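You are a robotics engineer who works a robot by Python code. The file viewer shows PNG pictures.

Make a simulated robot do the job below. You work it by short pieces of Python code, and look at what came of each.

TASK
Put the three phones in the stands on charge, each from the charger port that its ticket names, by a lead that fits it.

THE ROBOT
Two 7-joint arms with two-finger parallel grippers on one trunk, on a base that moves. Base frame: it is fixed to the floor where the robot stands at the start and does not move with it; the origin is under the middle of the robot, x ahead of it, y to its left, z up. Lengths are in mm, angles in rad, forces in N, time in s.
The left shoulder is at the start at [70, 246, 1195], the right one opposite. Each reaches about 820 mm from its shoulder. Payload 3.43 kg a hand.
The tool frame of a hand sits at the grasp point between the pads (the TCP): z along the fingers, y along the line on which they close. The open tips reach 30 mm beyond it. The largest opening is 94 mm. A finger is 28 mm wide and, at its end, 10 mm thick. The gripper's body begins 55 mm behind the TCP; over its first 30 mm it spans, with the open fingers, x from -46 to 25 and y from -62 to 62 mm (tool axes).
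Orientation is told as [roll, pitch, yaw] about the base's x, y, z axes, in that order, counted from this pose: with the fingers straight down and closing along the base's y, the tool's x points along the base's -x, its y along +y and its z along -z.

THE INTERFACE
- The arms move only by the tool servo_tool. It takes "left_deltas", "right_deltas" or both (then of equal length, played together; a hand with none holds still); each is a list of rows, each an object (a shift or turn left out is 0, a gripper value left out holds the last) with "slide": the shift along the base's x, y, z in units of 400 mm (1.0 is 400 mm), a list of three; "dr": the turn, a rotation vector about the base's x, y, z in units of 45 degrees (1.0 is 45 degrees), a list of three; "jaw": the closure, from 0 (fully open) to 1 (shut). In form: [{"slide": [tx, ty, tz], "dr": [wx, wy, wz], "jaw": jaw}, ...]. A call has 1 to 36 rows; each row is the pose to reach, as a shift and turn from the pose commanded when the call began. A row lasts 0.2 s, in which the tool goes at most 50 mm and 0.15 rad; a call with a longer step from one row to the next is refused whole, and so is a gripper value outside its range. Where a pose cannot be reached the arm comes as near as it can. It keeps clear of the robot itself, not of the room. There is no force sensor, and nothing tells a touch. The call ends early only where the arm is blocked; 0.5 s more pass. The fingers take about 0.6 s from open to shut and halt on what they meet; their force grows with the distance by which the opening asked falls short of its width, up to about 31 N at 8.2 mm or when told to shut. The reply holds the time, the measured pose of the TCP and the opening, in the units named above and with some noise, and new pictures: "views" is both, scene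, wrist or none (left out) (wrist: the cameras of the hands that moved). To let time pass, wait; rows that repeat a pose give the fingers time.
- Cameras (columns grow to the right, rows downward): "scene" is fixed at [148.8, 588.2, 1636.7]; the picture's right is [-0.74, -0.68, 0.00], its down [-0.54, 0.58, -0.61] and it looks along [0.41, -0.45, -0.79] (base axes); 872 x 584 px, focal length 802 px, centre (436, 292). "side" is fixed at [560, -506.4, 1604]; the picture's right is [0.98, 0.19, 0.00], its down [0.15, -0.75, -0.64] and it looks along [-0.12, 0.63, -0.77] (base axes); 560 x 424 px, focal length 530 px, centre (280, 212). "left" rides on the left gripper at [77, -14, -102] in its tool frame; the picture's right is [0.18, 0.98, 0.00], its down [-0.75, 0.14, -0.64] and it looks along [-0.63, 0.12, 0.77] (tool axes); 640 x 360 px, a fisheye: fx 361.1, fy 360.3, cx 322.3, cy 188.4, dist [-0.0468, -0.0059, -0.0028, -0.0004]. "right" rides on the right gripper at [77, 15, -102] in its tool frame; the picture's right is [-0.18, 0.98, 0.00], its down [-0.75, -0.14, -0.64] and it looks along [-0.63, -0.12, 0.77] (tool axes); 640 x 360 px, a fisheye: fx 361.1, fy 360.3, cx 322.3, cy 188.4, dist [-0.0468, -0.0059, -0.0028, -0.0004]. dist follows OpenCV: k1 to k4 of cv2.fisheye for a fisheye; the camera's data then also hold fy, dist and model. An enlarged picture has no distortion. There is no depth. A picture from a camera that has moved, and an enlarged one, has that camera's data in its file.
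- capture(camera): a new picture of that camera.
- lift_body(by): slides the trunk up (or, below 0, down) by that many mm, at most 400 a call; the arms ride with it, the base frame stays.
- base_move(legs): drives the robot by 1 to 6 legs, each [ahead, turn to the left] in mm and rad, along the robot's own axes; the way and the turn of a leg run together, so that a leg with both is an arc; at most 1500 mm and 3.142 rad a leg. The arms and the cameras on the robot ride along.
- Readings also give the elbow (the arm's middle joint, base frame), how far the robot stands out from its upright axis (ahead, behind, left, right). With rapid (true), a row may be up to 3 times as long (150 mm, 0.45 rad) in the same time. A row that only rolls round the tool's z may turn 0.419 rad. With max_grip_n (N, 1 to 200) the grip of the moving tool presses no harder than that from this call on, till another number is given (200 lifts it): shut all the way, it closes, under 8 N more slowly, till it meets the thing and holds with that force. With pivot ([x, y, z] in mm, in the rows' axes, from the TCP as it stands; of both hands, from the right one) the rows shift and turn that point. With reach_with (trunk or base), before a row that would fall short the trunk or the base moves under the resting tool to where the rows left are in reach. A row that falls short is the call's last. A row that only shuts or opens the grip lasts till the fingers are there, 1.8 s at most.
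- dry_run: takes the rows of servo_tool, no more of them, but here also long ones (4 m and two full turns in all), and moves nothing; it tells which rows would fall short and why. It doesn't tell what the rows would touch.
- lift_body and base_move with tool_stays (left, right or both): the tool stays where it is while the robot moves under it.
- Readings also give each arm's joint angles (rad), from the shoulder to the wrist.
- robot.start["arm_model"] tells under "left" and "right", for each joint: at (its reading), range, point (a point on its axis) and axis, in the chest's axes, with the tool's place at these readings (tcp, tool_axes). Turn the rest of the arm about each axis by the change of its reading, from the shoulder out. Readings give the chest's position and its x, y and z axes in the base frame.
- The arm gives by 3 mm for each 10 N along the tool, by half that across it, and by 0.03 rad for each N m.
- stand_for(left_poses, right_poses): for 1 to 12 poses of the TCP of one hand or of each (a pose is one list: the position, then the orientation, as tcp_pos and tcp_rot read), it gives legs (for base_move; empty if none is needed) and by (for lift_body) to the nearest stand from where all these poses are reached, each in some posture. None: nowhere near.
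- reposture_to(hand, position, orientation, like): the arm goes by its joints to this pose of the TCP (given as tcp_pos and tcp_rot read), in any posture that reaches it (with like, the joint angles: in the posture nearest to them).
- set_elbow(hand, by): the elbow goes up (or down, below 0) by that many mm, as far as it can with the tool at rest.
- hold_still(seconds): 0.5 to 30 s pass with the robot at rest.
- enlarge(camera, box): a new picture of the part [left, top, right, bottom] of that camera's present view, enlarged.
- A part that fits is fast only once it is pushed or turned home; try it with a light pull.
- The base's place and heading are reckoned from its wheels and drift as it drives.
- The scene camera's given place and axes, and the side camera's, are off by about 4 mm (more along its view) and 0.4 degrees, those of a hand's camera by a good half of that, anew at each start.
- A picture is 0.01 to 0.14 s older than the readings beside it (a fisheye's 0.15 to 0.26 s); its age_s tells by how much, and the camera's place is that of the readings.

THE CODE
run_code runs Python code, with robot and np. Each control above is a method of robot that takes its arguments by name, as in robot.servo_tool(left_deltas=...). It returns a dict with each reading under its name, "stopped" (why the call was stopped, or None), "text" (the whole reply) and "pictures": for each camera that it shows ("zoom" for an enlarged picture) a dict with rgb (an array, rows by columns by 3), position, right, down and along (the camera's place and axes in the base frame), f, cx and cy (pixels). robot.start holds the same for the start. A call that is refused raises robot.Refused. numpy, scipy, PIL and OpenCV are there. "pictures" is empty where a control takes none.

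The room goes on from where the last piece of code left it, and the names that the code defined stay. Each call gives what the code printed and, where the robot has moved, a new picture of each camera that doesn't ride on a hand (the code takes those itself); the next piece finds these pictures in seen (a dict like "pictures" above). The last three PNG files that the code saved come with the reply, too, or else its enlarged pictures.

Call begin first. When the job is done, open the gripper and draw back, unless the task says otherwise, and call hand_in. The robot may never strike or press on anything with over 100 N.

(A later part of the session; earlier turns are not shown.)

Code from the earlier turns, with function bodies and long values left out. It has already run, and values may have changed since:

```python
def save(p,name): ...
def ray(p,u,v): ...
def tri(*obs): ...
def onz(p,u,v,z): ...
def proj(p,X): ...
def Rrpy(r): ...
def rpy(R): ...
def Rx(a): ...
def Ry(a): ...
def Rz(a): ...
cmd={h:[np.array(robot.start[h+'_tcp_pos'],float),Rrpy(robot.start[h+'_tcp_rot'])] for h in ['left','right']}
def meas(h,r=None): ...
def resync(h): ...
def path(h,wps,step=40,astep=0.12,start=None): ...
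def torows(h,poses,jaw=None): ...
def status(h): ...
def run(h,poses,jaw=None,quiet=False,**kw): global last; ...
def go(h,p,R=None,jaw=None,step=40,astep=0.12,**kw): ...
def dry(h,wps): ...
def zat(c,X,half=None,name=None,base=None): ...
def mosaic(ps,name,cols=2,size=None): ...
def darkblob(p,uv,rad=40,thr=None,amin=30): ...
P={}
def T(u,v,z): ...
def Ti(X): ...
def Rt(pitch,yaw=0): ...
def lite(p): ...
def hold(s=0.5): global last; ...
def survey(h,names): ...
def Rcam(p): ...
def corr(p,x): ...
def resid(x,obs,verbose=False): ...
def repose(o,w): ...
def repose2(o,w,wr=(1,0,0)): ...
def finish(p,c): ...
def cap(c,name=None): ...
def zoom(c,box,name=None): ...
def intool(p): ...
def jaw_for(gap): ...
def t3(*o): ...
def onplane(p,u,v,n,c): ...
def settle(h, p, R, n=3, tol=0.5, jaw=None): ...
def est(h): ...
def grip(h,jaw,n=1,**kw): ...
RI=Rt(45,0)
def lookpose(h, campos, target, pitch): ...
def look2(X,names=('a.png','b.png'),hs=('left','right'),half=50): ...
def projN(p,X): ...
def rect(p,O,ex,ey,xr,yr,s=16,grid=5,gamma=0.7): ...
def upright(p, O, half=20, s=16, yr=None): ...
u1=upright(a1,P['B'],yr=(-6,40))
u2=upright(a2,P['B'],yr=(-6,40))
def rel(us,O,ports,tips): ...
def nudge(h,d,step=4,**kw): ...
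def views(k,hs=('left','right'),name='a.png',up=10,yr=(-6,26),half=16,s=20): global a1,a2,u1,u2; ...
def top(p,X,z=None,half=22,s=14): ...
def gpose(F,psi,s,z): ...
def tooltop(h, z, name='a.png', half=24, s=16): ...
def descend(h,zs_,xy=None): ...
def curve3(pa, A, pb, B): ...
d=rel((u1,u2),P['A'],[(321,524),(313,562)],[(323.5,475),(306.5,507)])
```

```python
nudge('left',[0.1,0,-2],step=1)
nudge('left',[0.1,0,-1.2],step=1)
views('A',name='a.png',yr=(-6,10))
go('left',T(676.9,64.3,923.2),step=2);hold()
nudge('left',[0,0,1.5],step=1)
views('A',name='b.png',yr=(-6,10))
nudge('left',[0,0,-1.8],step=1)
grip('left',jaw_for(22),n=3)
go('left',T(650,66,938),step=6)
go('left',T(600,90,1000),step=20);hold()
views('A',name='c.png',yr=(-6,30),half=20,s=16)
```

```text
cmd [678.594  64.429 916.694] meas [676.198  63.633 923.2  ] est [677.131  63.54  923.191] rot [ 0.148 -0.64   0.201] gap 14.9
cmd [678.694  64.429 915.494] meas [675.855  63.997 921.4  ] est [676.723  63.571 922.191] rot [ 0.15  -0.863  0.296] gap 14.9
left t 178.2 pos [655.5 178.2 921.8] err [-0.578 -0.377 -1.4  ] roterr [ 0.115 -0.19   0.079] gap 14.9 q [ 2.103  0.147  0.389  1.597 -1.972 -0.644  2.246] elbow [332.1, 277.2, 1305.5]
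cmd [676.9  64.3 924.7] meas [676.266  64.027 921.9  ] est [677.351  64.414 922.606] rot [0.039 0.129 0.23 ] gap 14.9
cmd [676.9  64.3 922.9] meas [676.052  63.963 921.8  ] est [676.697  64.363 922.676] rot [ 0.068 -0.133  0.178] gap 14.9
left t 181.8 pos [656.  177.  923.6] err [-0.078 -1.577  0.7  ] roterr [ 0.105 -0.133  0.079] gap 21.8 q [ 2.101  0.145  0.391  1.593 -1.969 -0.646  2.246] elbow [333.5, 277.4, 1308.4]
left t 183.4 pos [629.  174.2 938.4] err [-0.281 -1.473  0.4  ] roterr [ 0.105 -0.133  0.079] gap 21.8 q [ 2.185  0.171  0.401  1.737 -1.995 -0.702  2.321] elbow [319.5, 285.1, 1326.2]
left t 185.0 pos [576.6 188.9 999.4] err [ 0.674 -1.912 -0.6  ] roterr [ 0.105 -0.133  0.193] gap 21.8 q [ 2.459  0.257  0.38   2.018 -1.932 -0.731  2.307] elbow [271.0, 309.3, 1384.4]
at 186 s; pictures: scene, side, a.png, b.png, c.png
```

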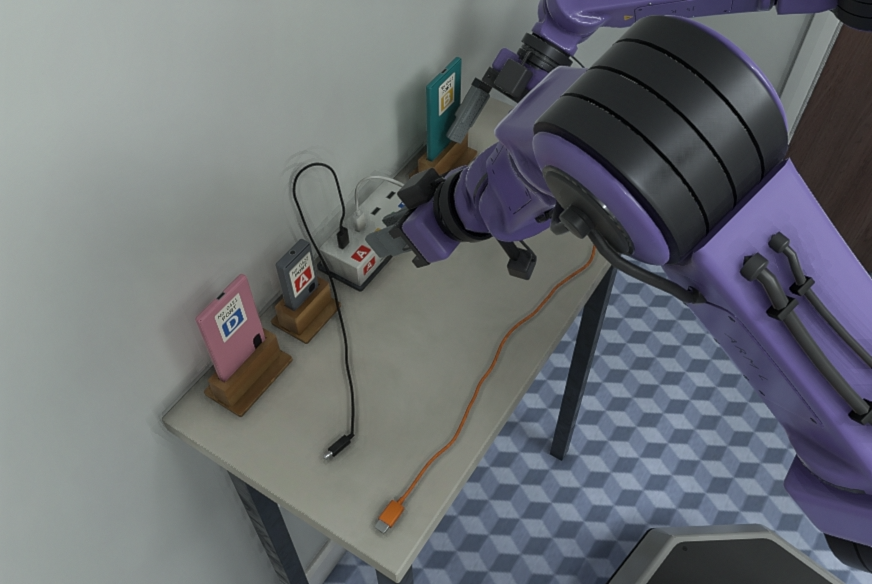

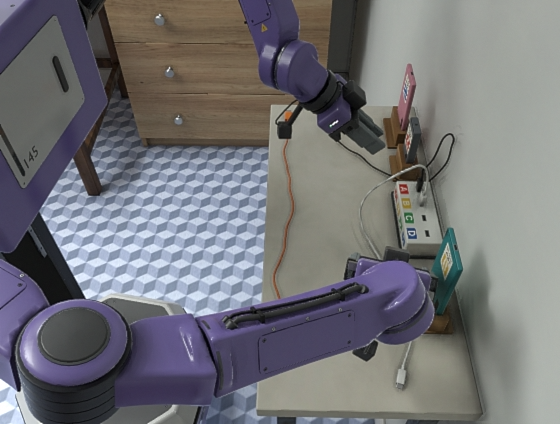

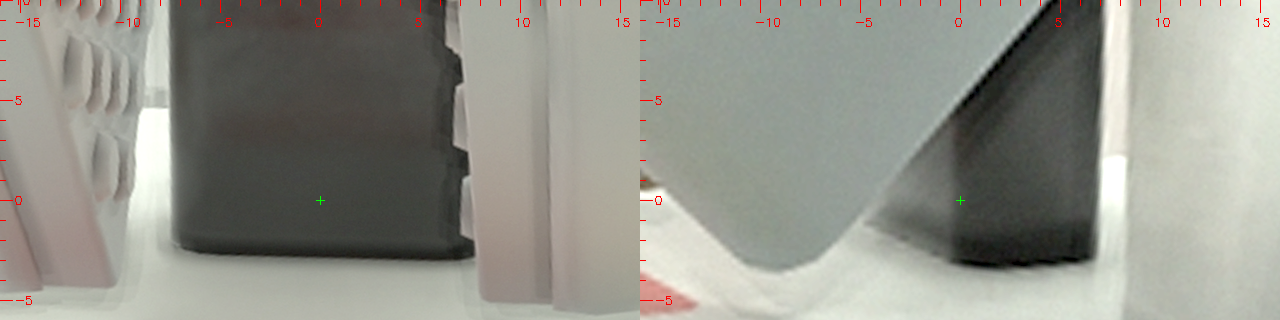

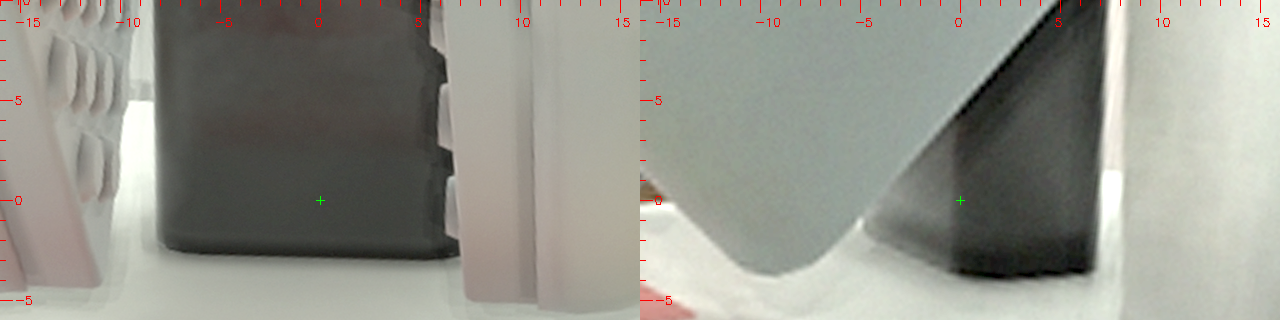

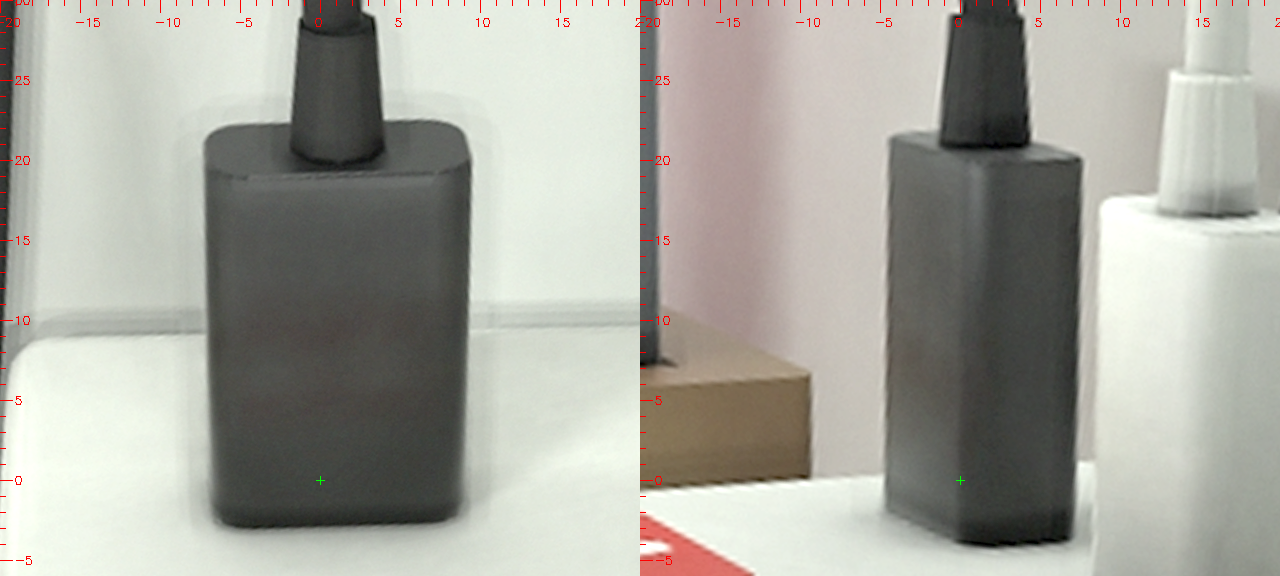

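```python
pg,RG=gpose((556,283),90,29,882)
wps=[(T(570,170,1040),Rt(0,-45)),(pg+[0,0,80],RG)]
dry('left',wps+[(pg,RG)])
run('left',path('left',wps,step=30),jaw=jaw_for(28))
go('left',pg+[0,0,25],RG,step=12);hold()
fr=tooltop('left',858)
cap('left','b.png');
```

```text
every row is in reach
left t 190.0 pos [503.  344.1 963.2] err [-1.654 -0.83   1.2  ] roterr [-0.212  0.087 -0.007] gap 27.8 q [ 2.185  0.375  0.426  1.663 -0.838 -1.716 -0.003] elbow [310.9, 341.3, 1318.5]
left t 191.4 pos [504.7 345.4 906.4] err [ 0.046  0.47  -0.6  ] roterr [-0.149  0.056  0.124] gap 27.8 q [ 2.039  0.347  0.421  1.592 -0.918 -1.632  0.017] elbow [328.3, 333.8, 1285.9]
tool [555.332 254.147 905.546] psi 89.96631164617216 px: x=(c/16-24), y=50-r/16
at 192 s; pictures: scene, side, a.png, b.png
```

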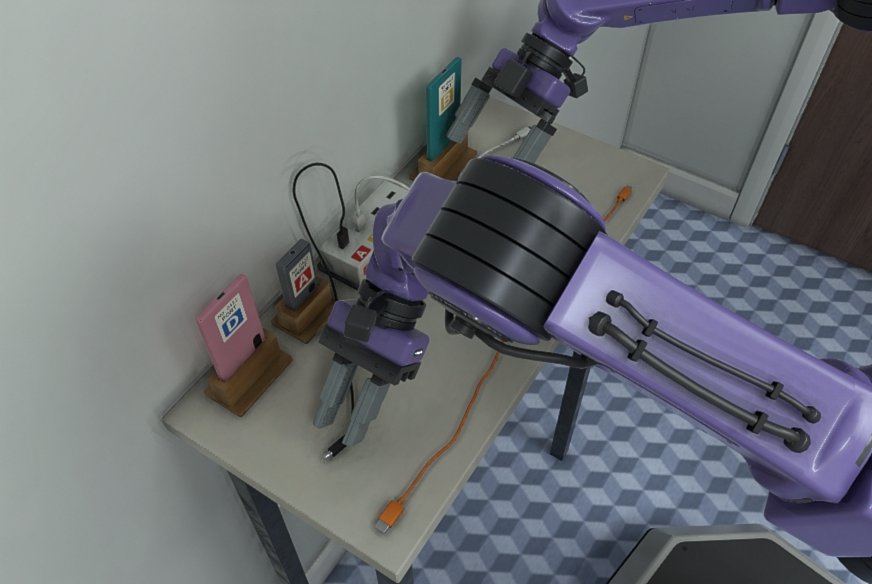

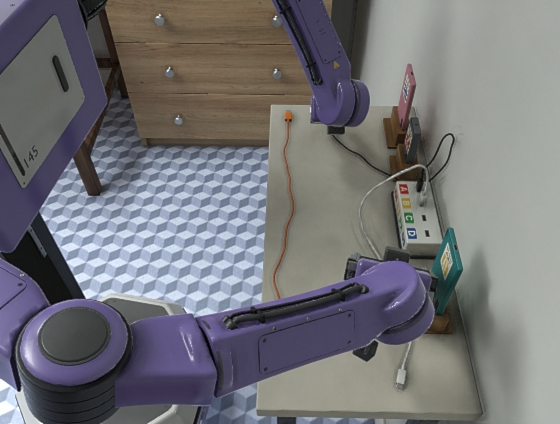

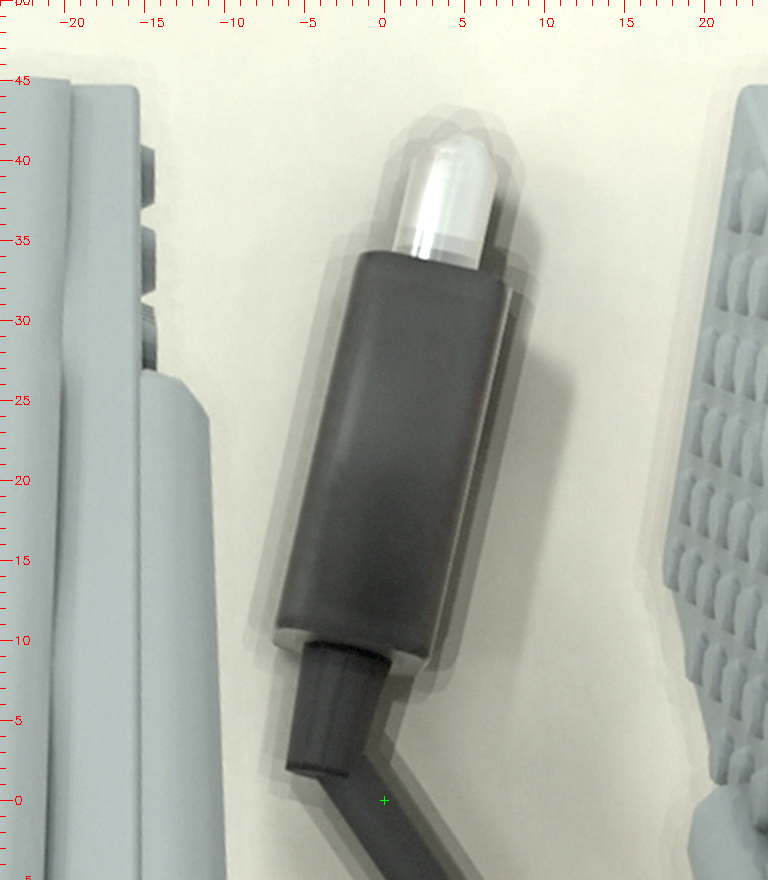

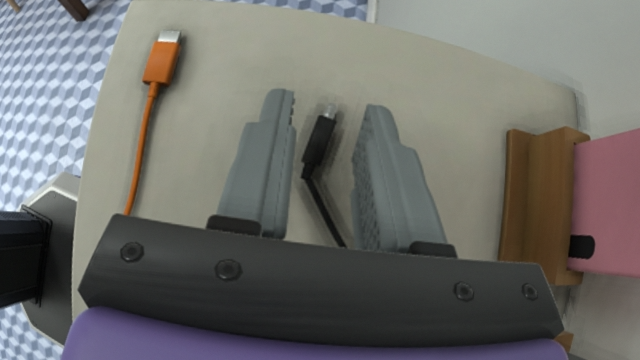

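```python
pg,RG=gpose((558.3,287.0),77.2,30,882)
go('left',pg+T(0.6,0,14),RG,step=6,jaw=jaw_for(22));hold()
descend('left',[888,884,883,882,881])
fr=tooltop('left',858)
```

```text
left t 193.0 pos [499.2 347.9 895.4] err [-1.124 -0.083 -0.6  ] roterr [-0.021  0.042 -0.065] gap 22.0 q [ 2.066  0.398  0.414  1.738 -1.162 -1.536 -0.042] elbow [321.9, 347.5, 1285.5]
888 meas [551.492 257.59  887.8  ] est [550.988 257.197 887.167] [-0.189 -0.077 -0.142]
884 meas [551.818 257.127 883.6  ] est [551.545 257.477 882.796] [-0.2    0.03  -0.097]
883 meas [551.947 256.699 881.5  ] est [551.372 256.728 880.949] [-0.234 -0.022 -0.068]
882 meas [552.062 256.781 881.4  ] est [551.479 256.761 880.799] [-0.235 -0.022 -0.065]
881 meas [552.47  256.203 880.1  ] est [551.887 257.254 880.504] [-0.108  0.034 -0.123]
tool [551.887 257.254 880.504] psi 77.07700047252679 px: x=(c/16-24), y=50-r/16
at 199 s; pictures: scene, side, a.png
```

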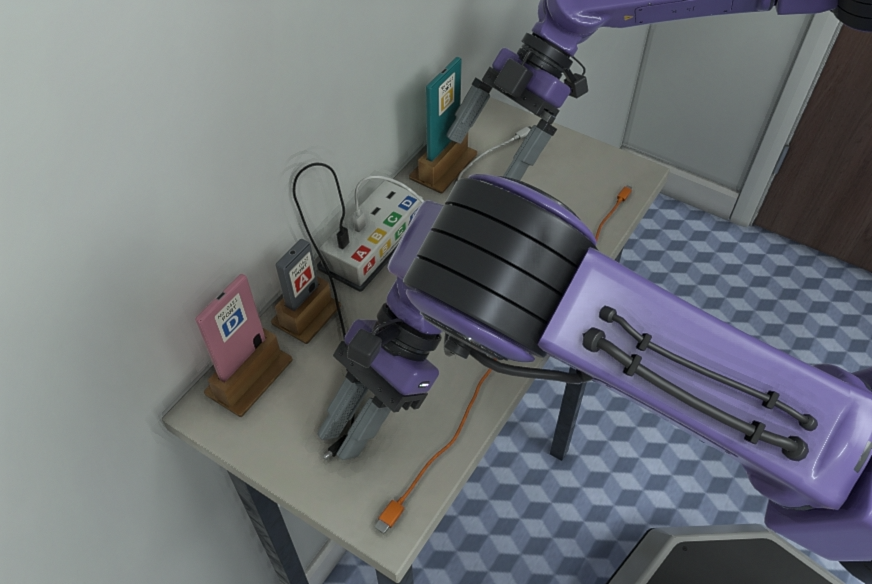

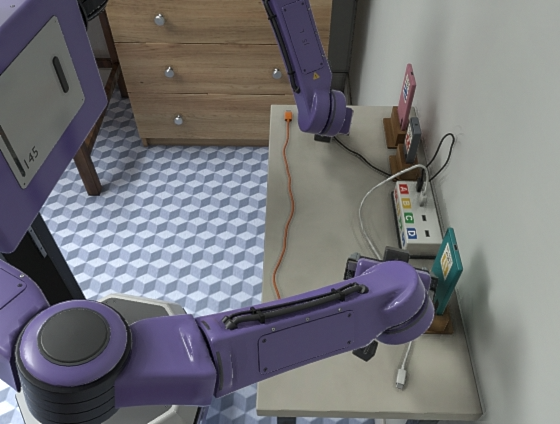

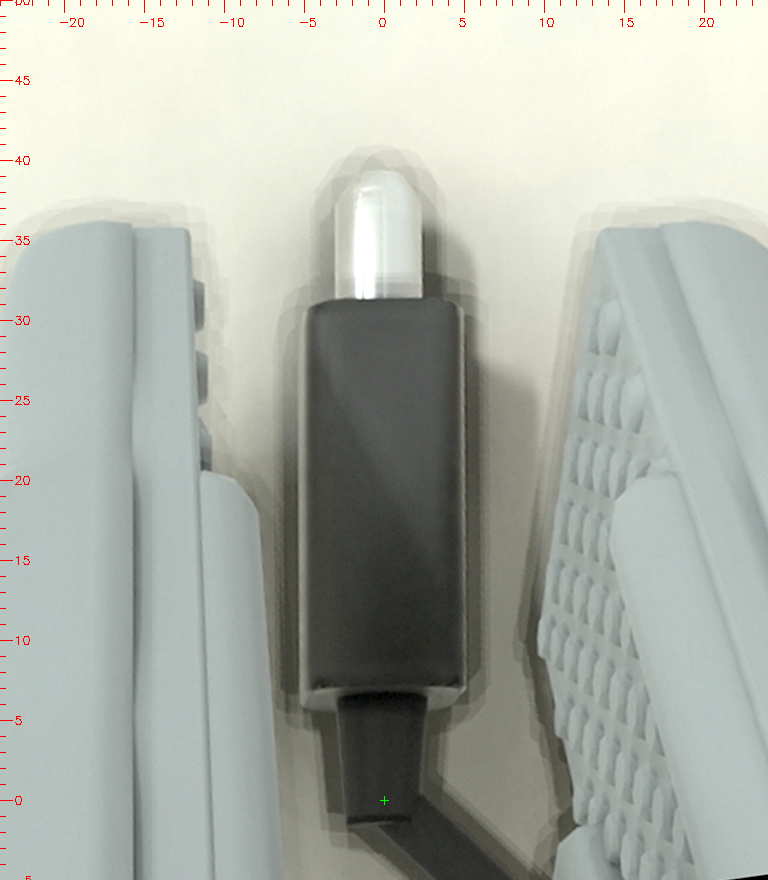

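```python
p=cmd['left'][0].copy();p[2]=882.4
go('left',p,quiet=True);hold()
grip('left',jaw_for(14),quiet=True)
grip('left',1.0,n=4);hold()
tooltop('left',858,'a.png')
wps=[(T(560,250,930),RG),(T(570,235,990),Rt(-10,-90)),(T(590,220,1040),Rt(35,-55)),(T(610,190,1060),Rt(50,-20))]
dry('left',wps)
run('left',path('left',wps,step=20,astep=0.09));hold()
cap('left','b.png');
```

```text
left t 201.7 pos [499.4 347.4 881.8] err [-0.924 -0.583 -0.6  ] roterr [-0.08   0.004 -0.163] gap 8.9 q [ 2.03   0.384  0.408  1.712 -1.18  -1.513 -0.037] elbow [327.0, 342.3, 1276.0]
tool [551.171 257.228 881.008] psi 77.07192604923212 px: x=(c/16-24), y=50-r/16
every row is in reach
left t 208.8 pos [ 570.   290.8 1058.4] err [ 1.241 -0.255 -1.6  ] roterr [-0.029 -0.364 -0.356] gap 8.8 q [ 2.494  1.19   0.538  2.108 -1.93  -0.735  1.192] elbow [165.3, 510.8, 1264.9]
at 209 s; pictures: scene, side, a.png, b.png
```

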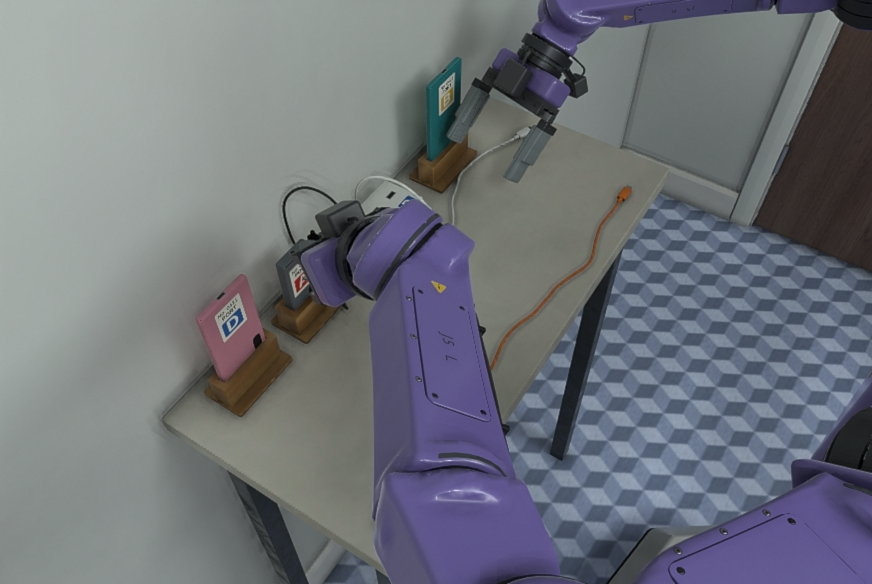

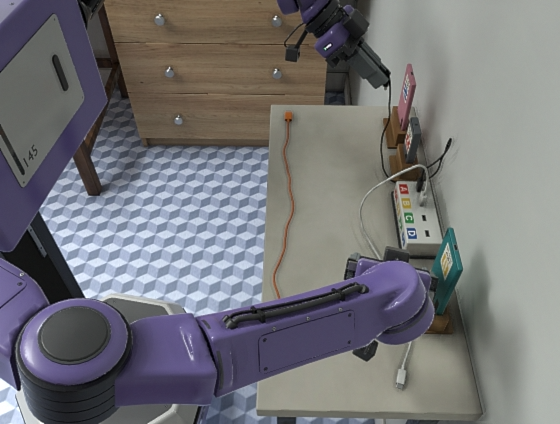

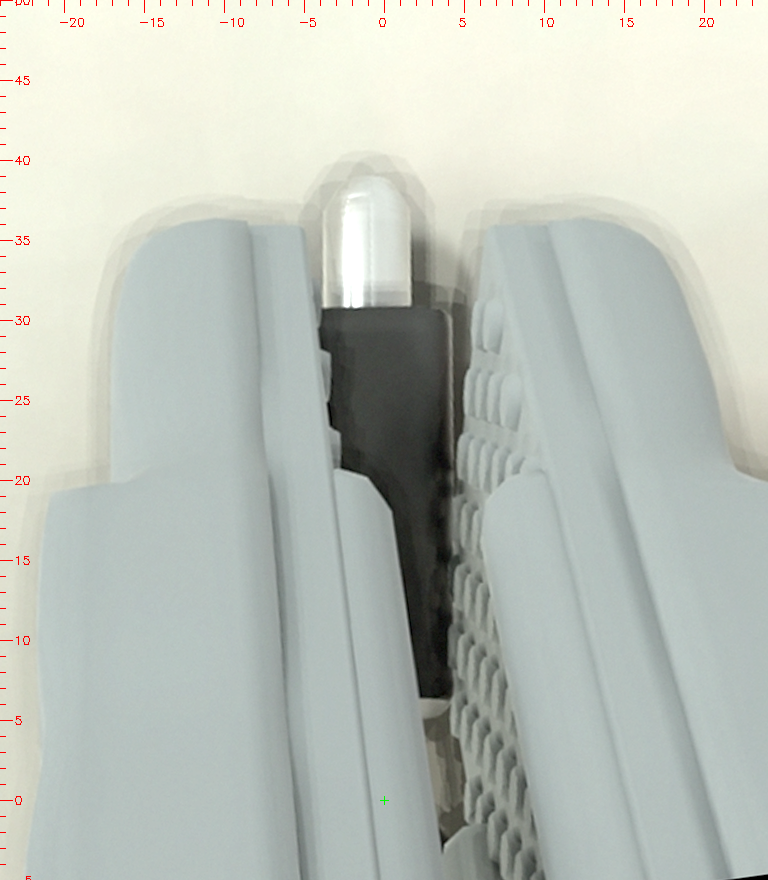

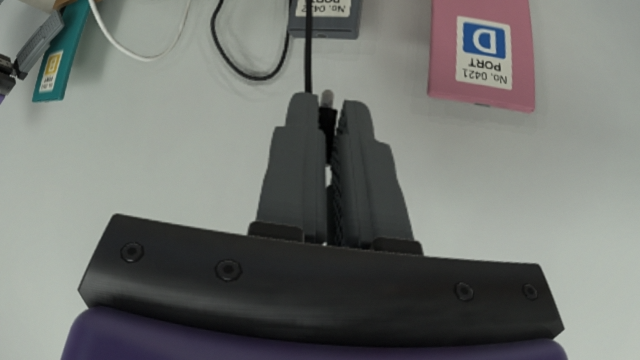

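```python
pv,Rv=lookpose('right',T(565,-215,1040),P['grey'],45);print(Ti(pv))
go('right',pv,Rv,step=20)
go('left',T(625,153,1040),RI,step=12,astep=0.06);hold()
cap('right','a.png')
X=T(651,153,1010)
a1,a2=look2(X,names=(None,None),half=75)
mosaic([upright(a1,X,half=40,s=8,yr=(-45,45)),upright(a2,X,half=40,s=8,yr=(-45,45))],'b.png')
zoom('side',[340,50,480,220],'c.png');
```

```text
[ 607.092  -94.332 1021.868]
right t 211.0 pos [ 613.2   12.5 1020.3] err [-1.09   2.123 -1.568] roterr [-0.19   0.092  0.029] gap 93.8 q [ 1.635  0.4    1.388  1.185 -0.525 -1.082 -0.705] elbow [347.0, -334.0, 1191.1]
left t 212.7 pos [ 589.9  255.8 1038.8] err [ 0.062 -1.348 -1.2  ] roterr [ 0.255 -0.05  -0.16 ] gap 8.8 q [ 2.342  0.826  0.648  2.007 -1.84  -1.03   1.82 ] elbow [237.3, 447.9, 1311.4]
at 213 s; pictures: scene, side, a.png, b.png, c.png
```

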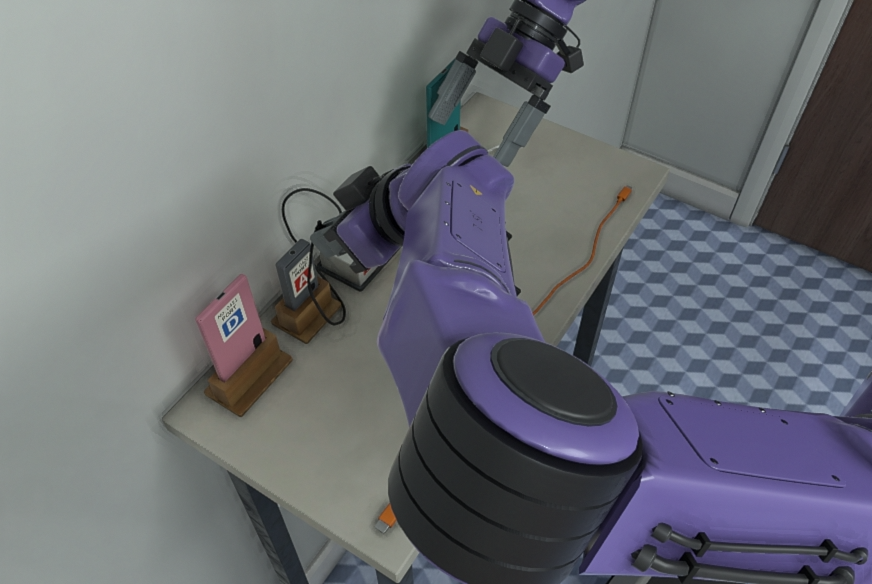

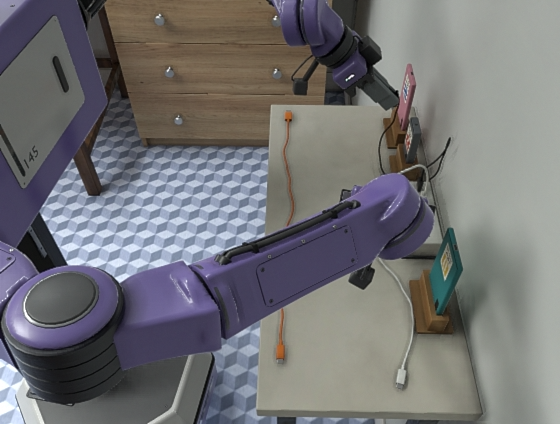

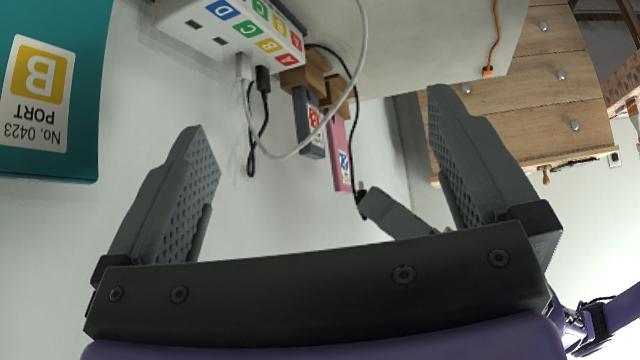

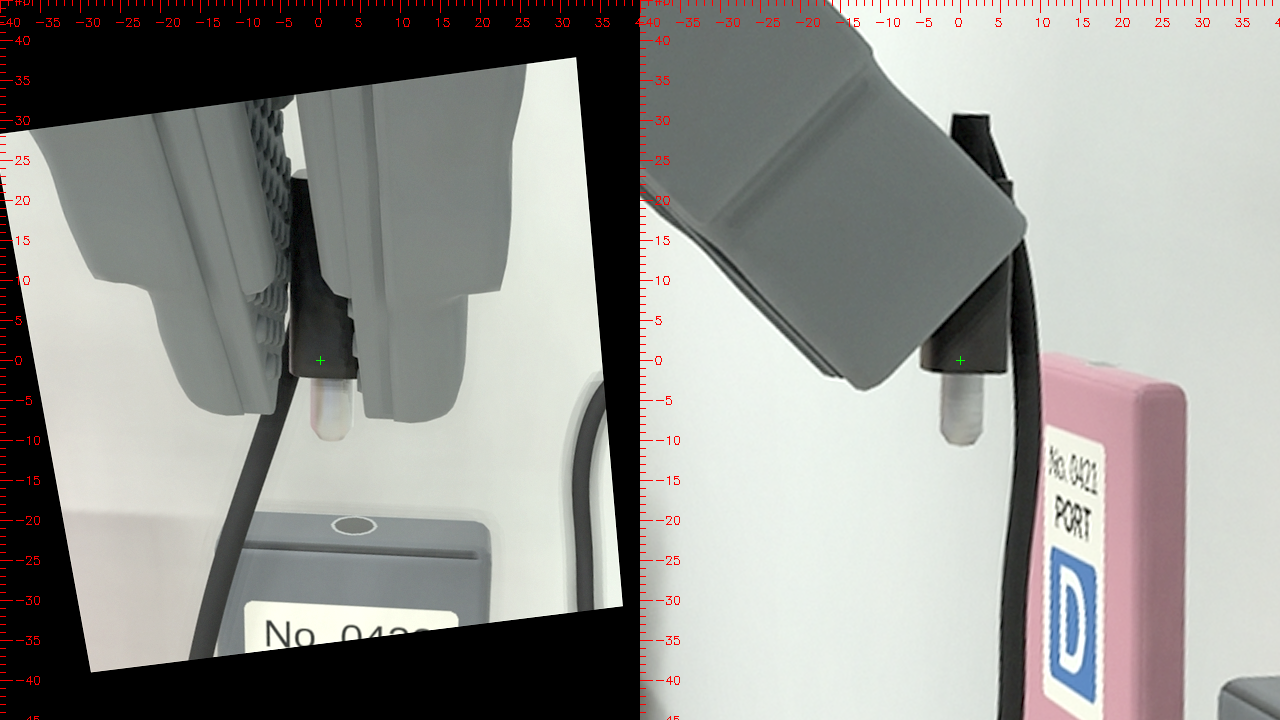

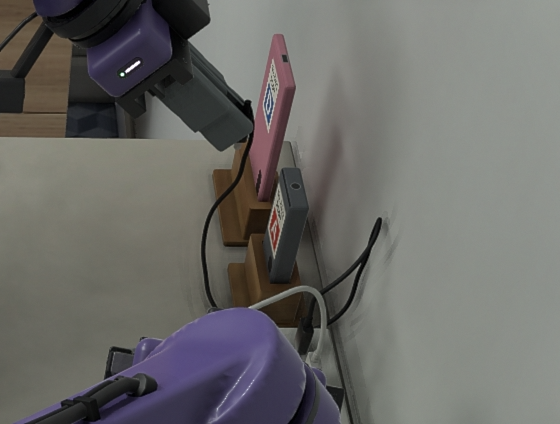

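```python
go('right',cmd['right'][0]+T(-10,-40,0),step=20)
run('left',path('left',[(T(630,105,1090),RI),(T(692,100,1100),RI)],step=12));hold()
cap('right','a.png');zoom('scene',[230,130,470,400],'b.png');zoom('side',[340,30,500,220],'c.png');
```

```text
right t 214.3 pos [ 612.2  -30.4 1020.7] err [ 0.956  0.341 -1.168] roterr [-0.133  0.089 -0.143] gap 93.8 q [ 1.644  0.517  1.381  1.26  -0.501 -1.108 -0.744] elbow [336.7, -361.0, 1195.4]
left t 217.2 pos [ 664.7  216.1 1099.2] err [-0.181 -0.226 -0.8  ] roterr [ 0.205 -0.001 -0.373] gap 8.8 q [ 2.262  0.597  0.794  1.655 -1.553 -1.018  1.6  ] elbow [277.1, 392.5, 1328.0]
at 218 s; pictures: scene, side, a.png, b.png, c.png
```

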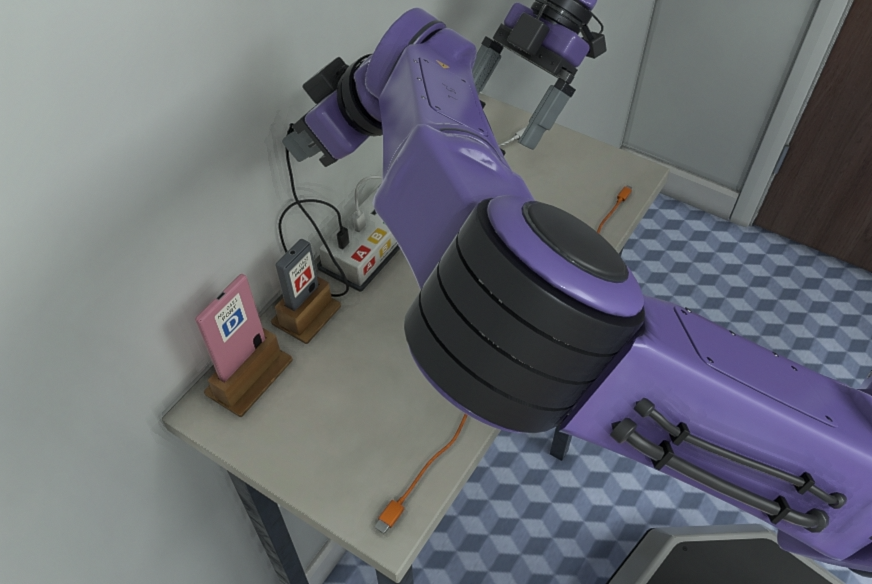

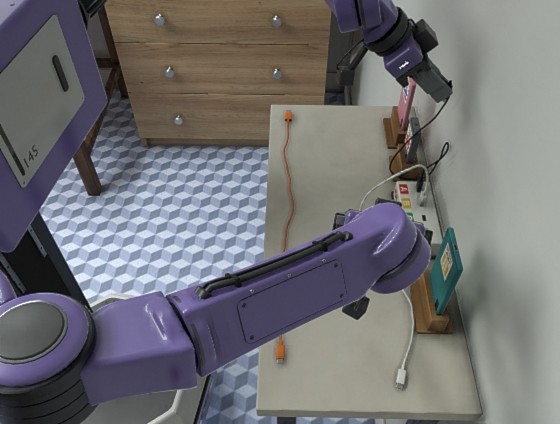

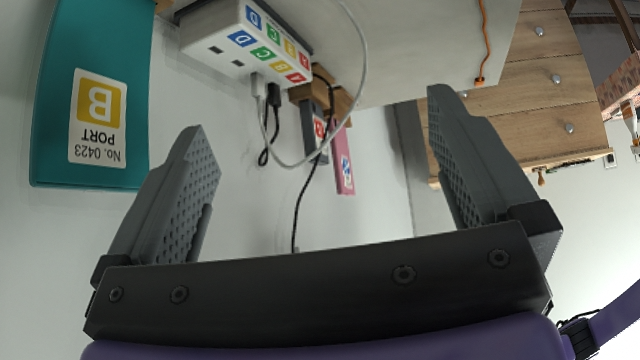

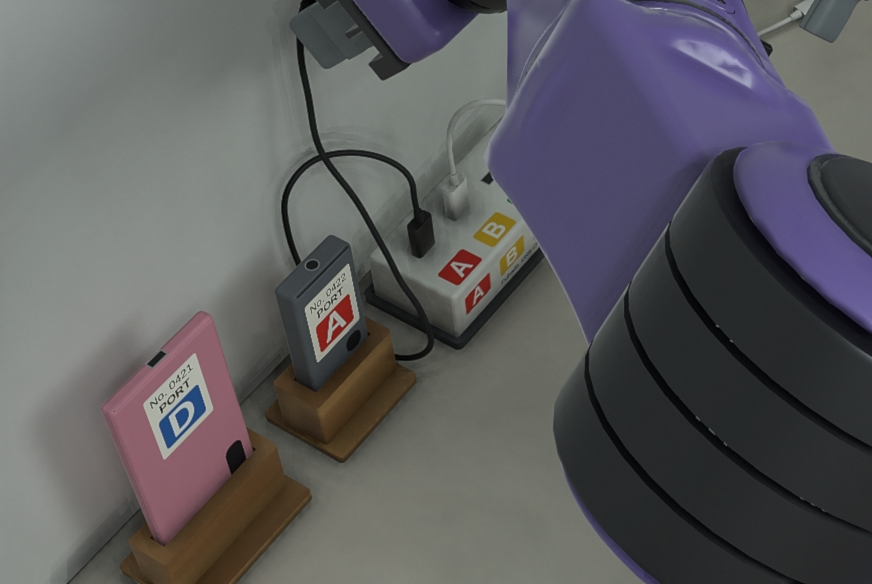

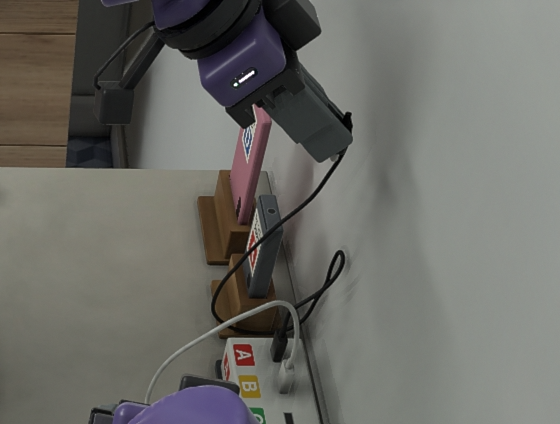

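```python
run('left',path('left',[(T(698,98,1050),RI),(T(698,115,1030),RI),(T(695,153,1028),RI),(T(671.5,153,1024),RI)],step=8));hold()
views('grey',up=18,yr=(-15,40),half=25,s=13)
zoom('scene',[230,130,470,400],'b.png');zoom('side',[360,70,480,220],'c.png');
```

```text
left t 222.0 pos [ 635.4  265.9 1022.7] err [-0.259  0.837 -1.3  ] roterr [0.245 0.008 0.355] gap 8.8 q [ 2.224  0.745  0.675  1.813 -1.845 -0.929  1.745] elbow [263.4, 429.0, 1300.4]
at 222 s; pictures: scene, side, a.png, b.png, c.png
```

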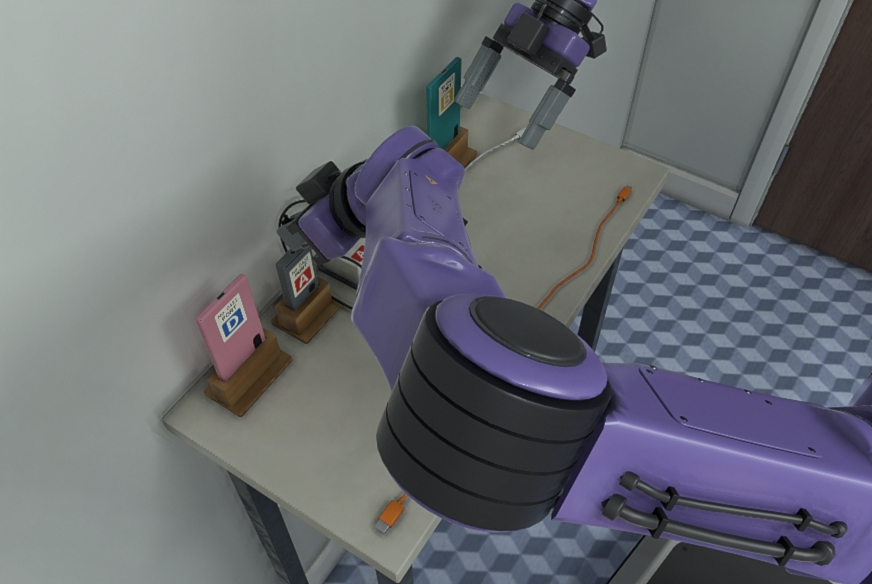

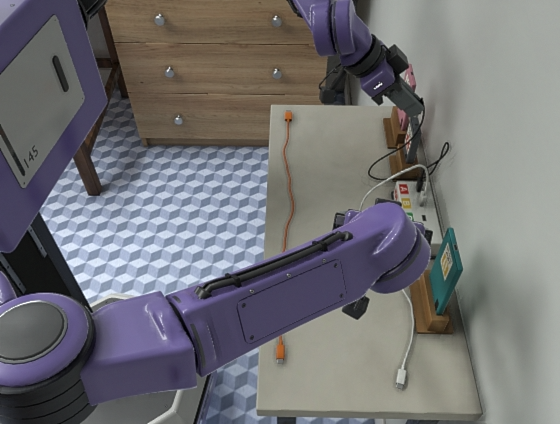

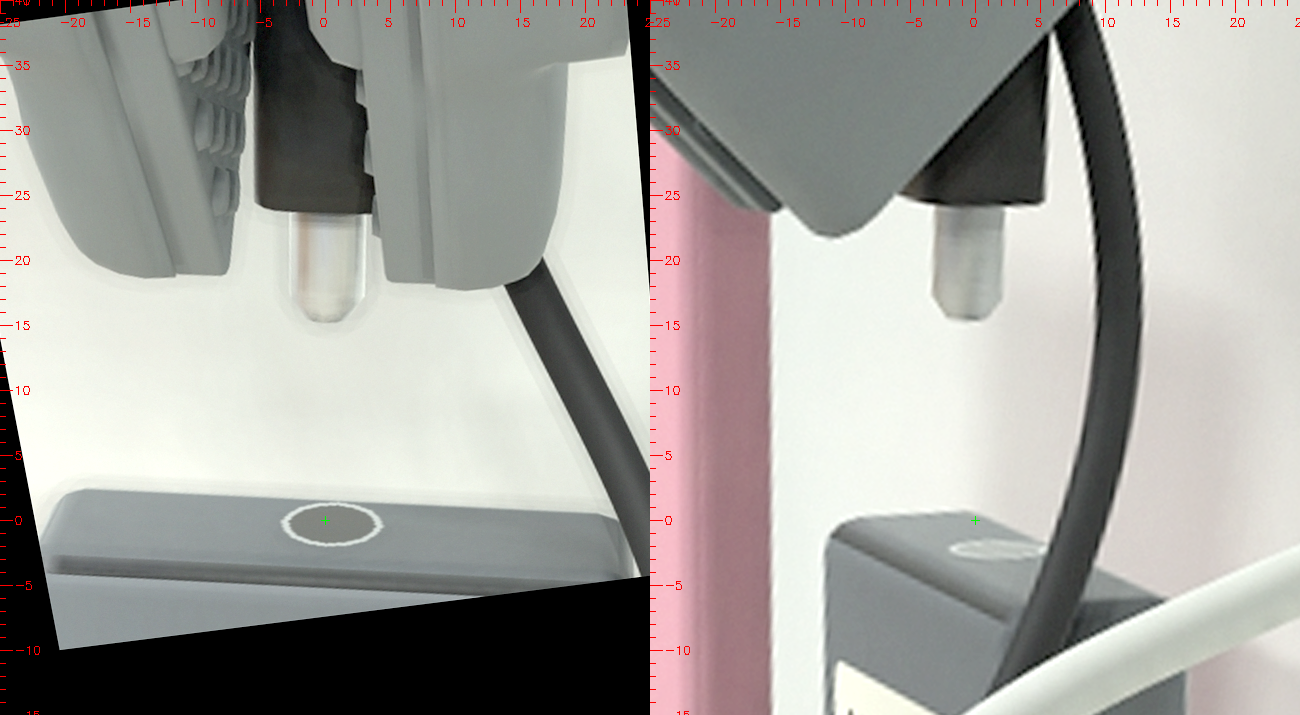

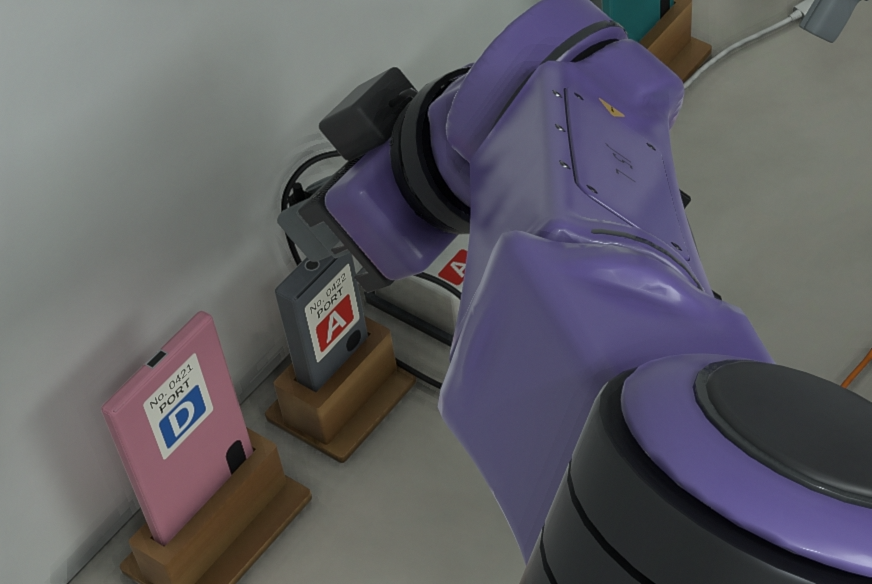

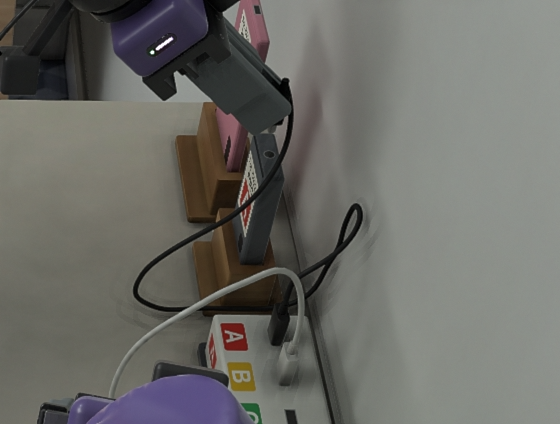

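```python
d=rel((u1,u2),P['grey'],[(332,524),(349,550)],[(326.5,318),(318,318)])
nudge('left',[-d[0],-d[1],-(d[2]-4)])
views('grey',yr=(-8,22))
```

```text
tip-port (u,v,z) [-2.469  0.161 17.929] z each [17.792 18.067]
cmd [ 673.969  152.839 1010.071] meas [ 674.571  152.913 1008.4  ] est [ 674.713  152.333 1008.57 ] rot [ 0.23  -0.041  0.288] gap 8.8
at 224 s; pictures: scene, side, a.png
```

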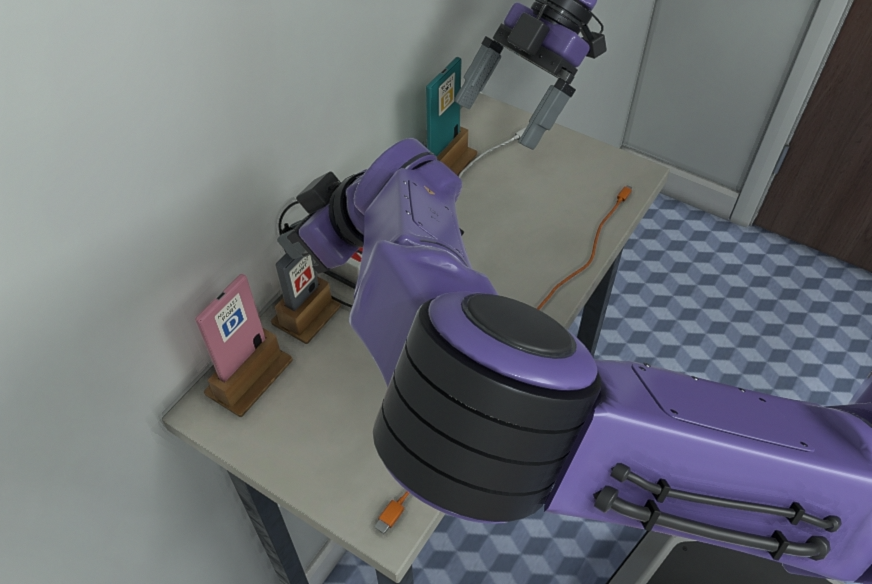

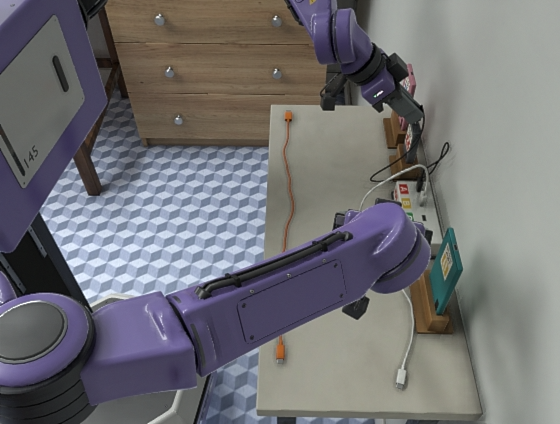

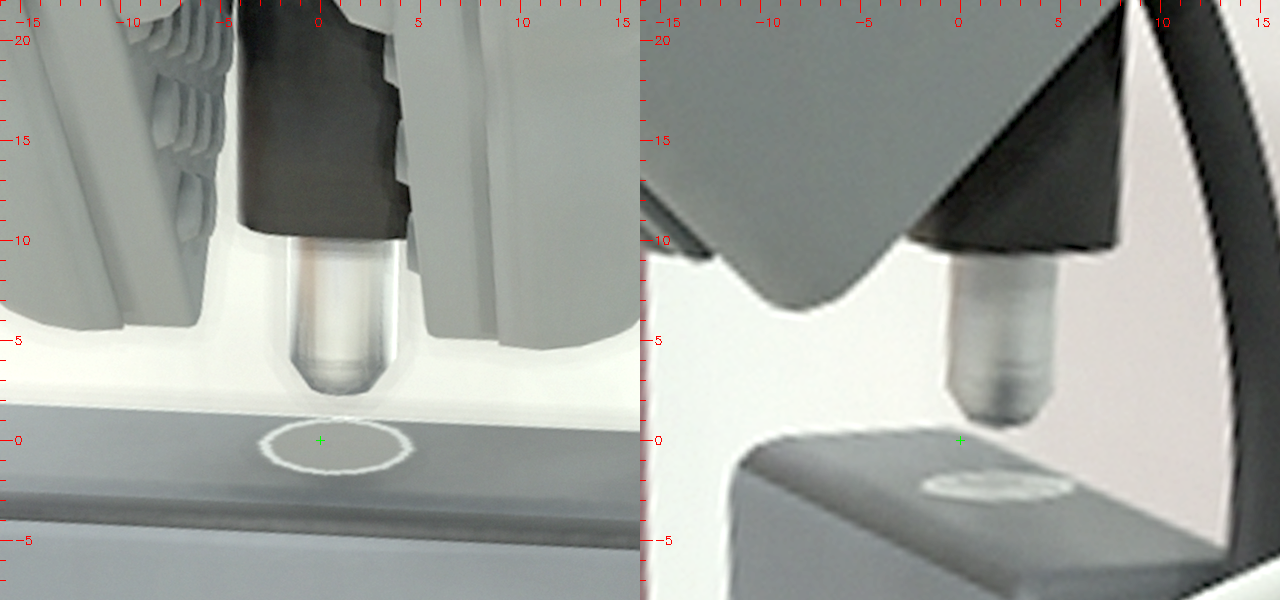

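```python
d=rel((u1,u2),P['grey'],[(336,446),(358,486)],[(343,385),(360,422)])
nudge('left',[-d[0],-d[1],-1.5])
nudge('left',[0,0,-5.5],step=1.5)
views('grey',name='a.png',yr=(-8,14))
```

```text
tip-port (u,v,z) [-0.021 -0.346  3.289] z each [3.281 3.296]
cmd [ 673.99   153.184 1008.571] meas [ 673.184  151.935 1007.2  ] est [ 673.105  152.5   1007.363] rot [ 0.141 -0.048  0.319] gap 8.8
cmd [ 673.99   153.184 1003.071] meas [ 674.812  151.958 1002.9  ] est [ 674.458  152.233 1003.653] rot [ 0.1   -0.164  0.159] gap 8.8
at 227 s; pictures: scene, side, a.png
```

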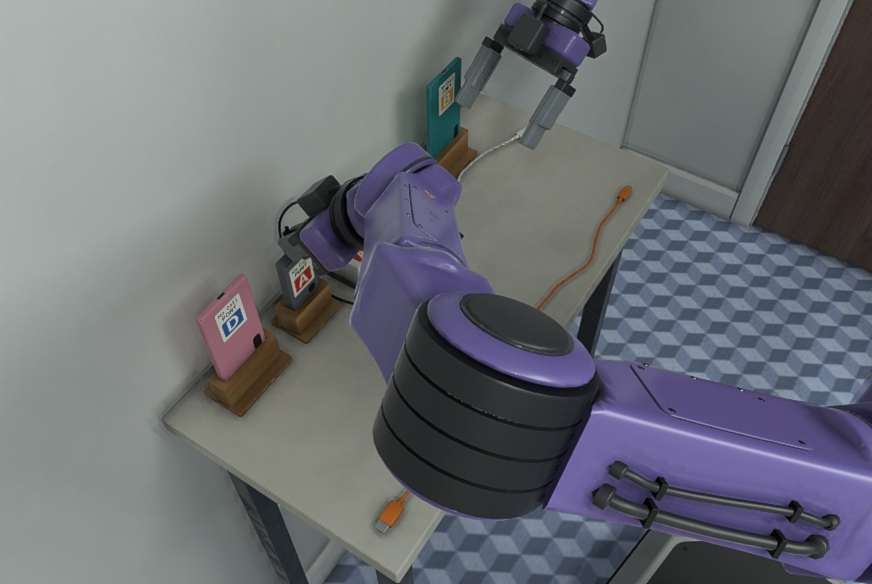

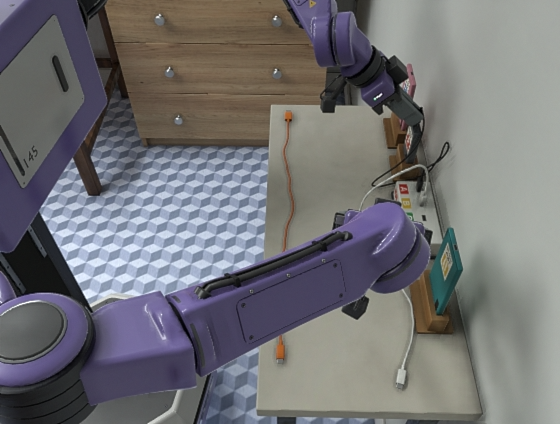

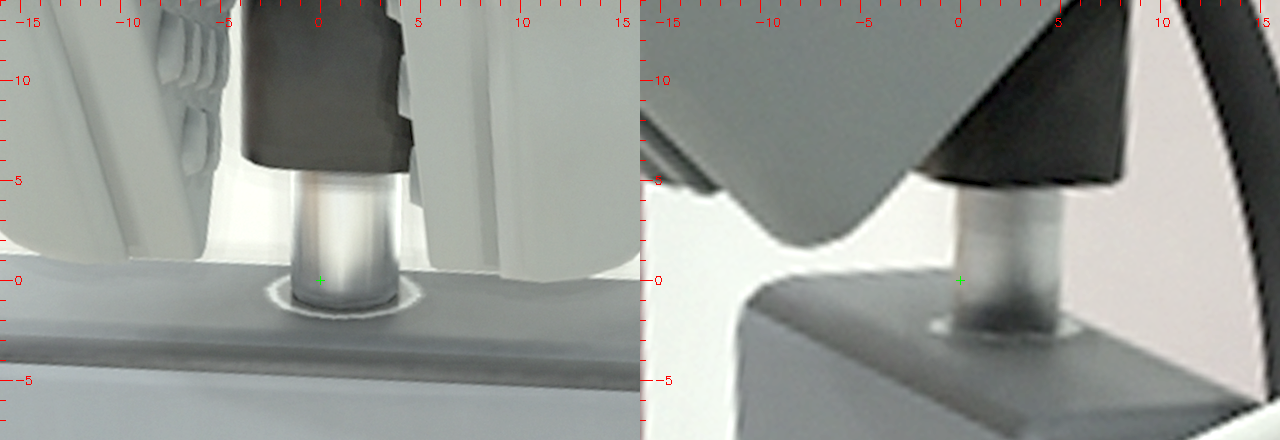

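```python
nudge('left',[0.1,0,-3],step=1)
nudge('left',[0.3,0,-2.5],step=1)
views('grey',name='a.png',yr=(-8,14))
nudge('left',[0.3,0,-2.5],step=1)
views('grey',name='b.png',yr=(-8,14))
```

```text
cmd [ 674.09   153.184 1000.071] meas [ 673.538  153.396 1001.   ] est [ 673.509  152.797 1001.637] rot [ 0.138 -0.455  0.188] gap 8.8
cmd [674.39  153.184 997.571] meas [ 672.807  152.101 1000.4  ] est [ 673.028  151.768 1000.71 ] rot [ 0.229 -0.621  0.298] gap 8.8
cmd [674.69  153.184 995.071] meas [673.133 151.639 999.3  ] est [674.09  151.848 998.982] rot [ 0.265 -0.827  0.261] gap 8.8
at 231 s; pictures: scene, side, a.png, b.png
```

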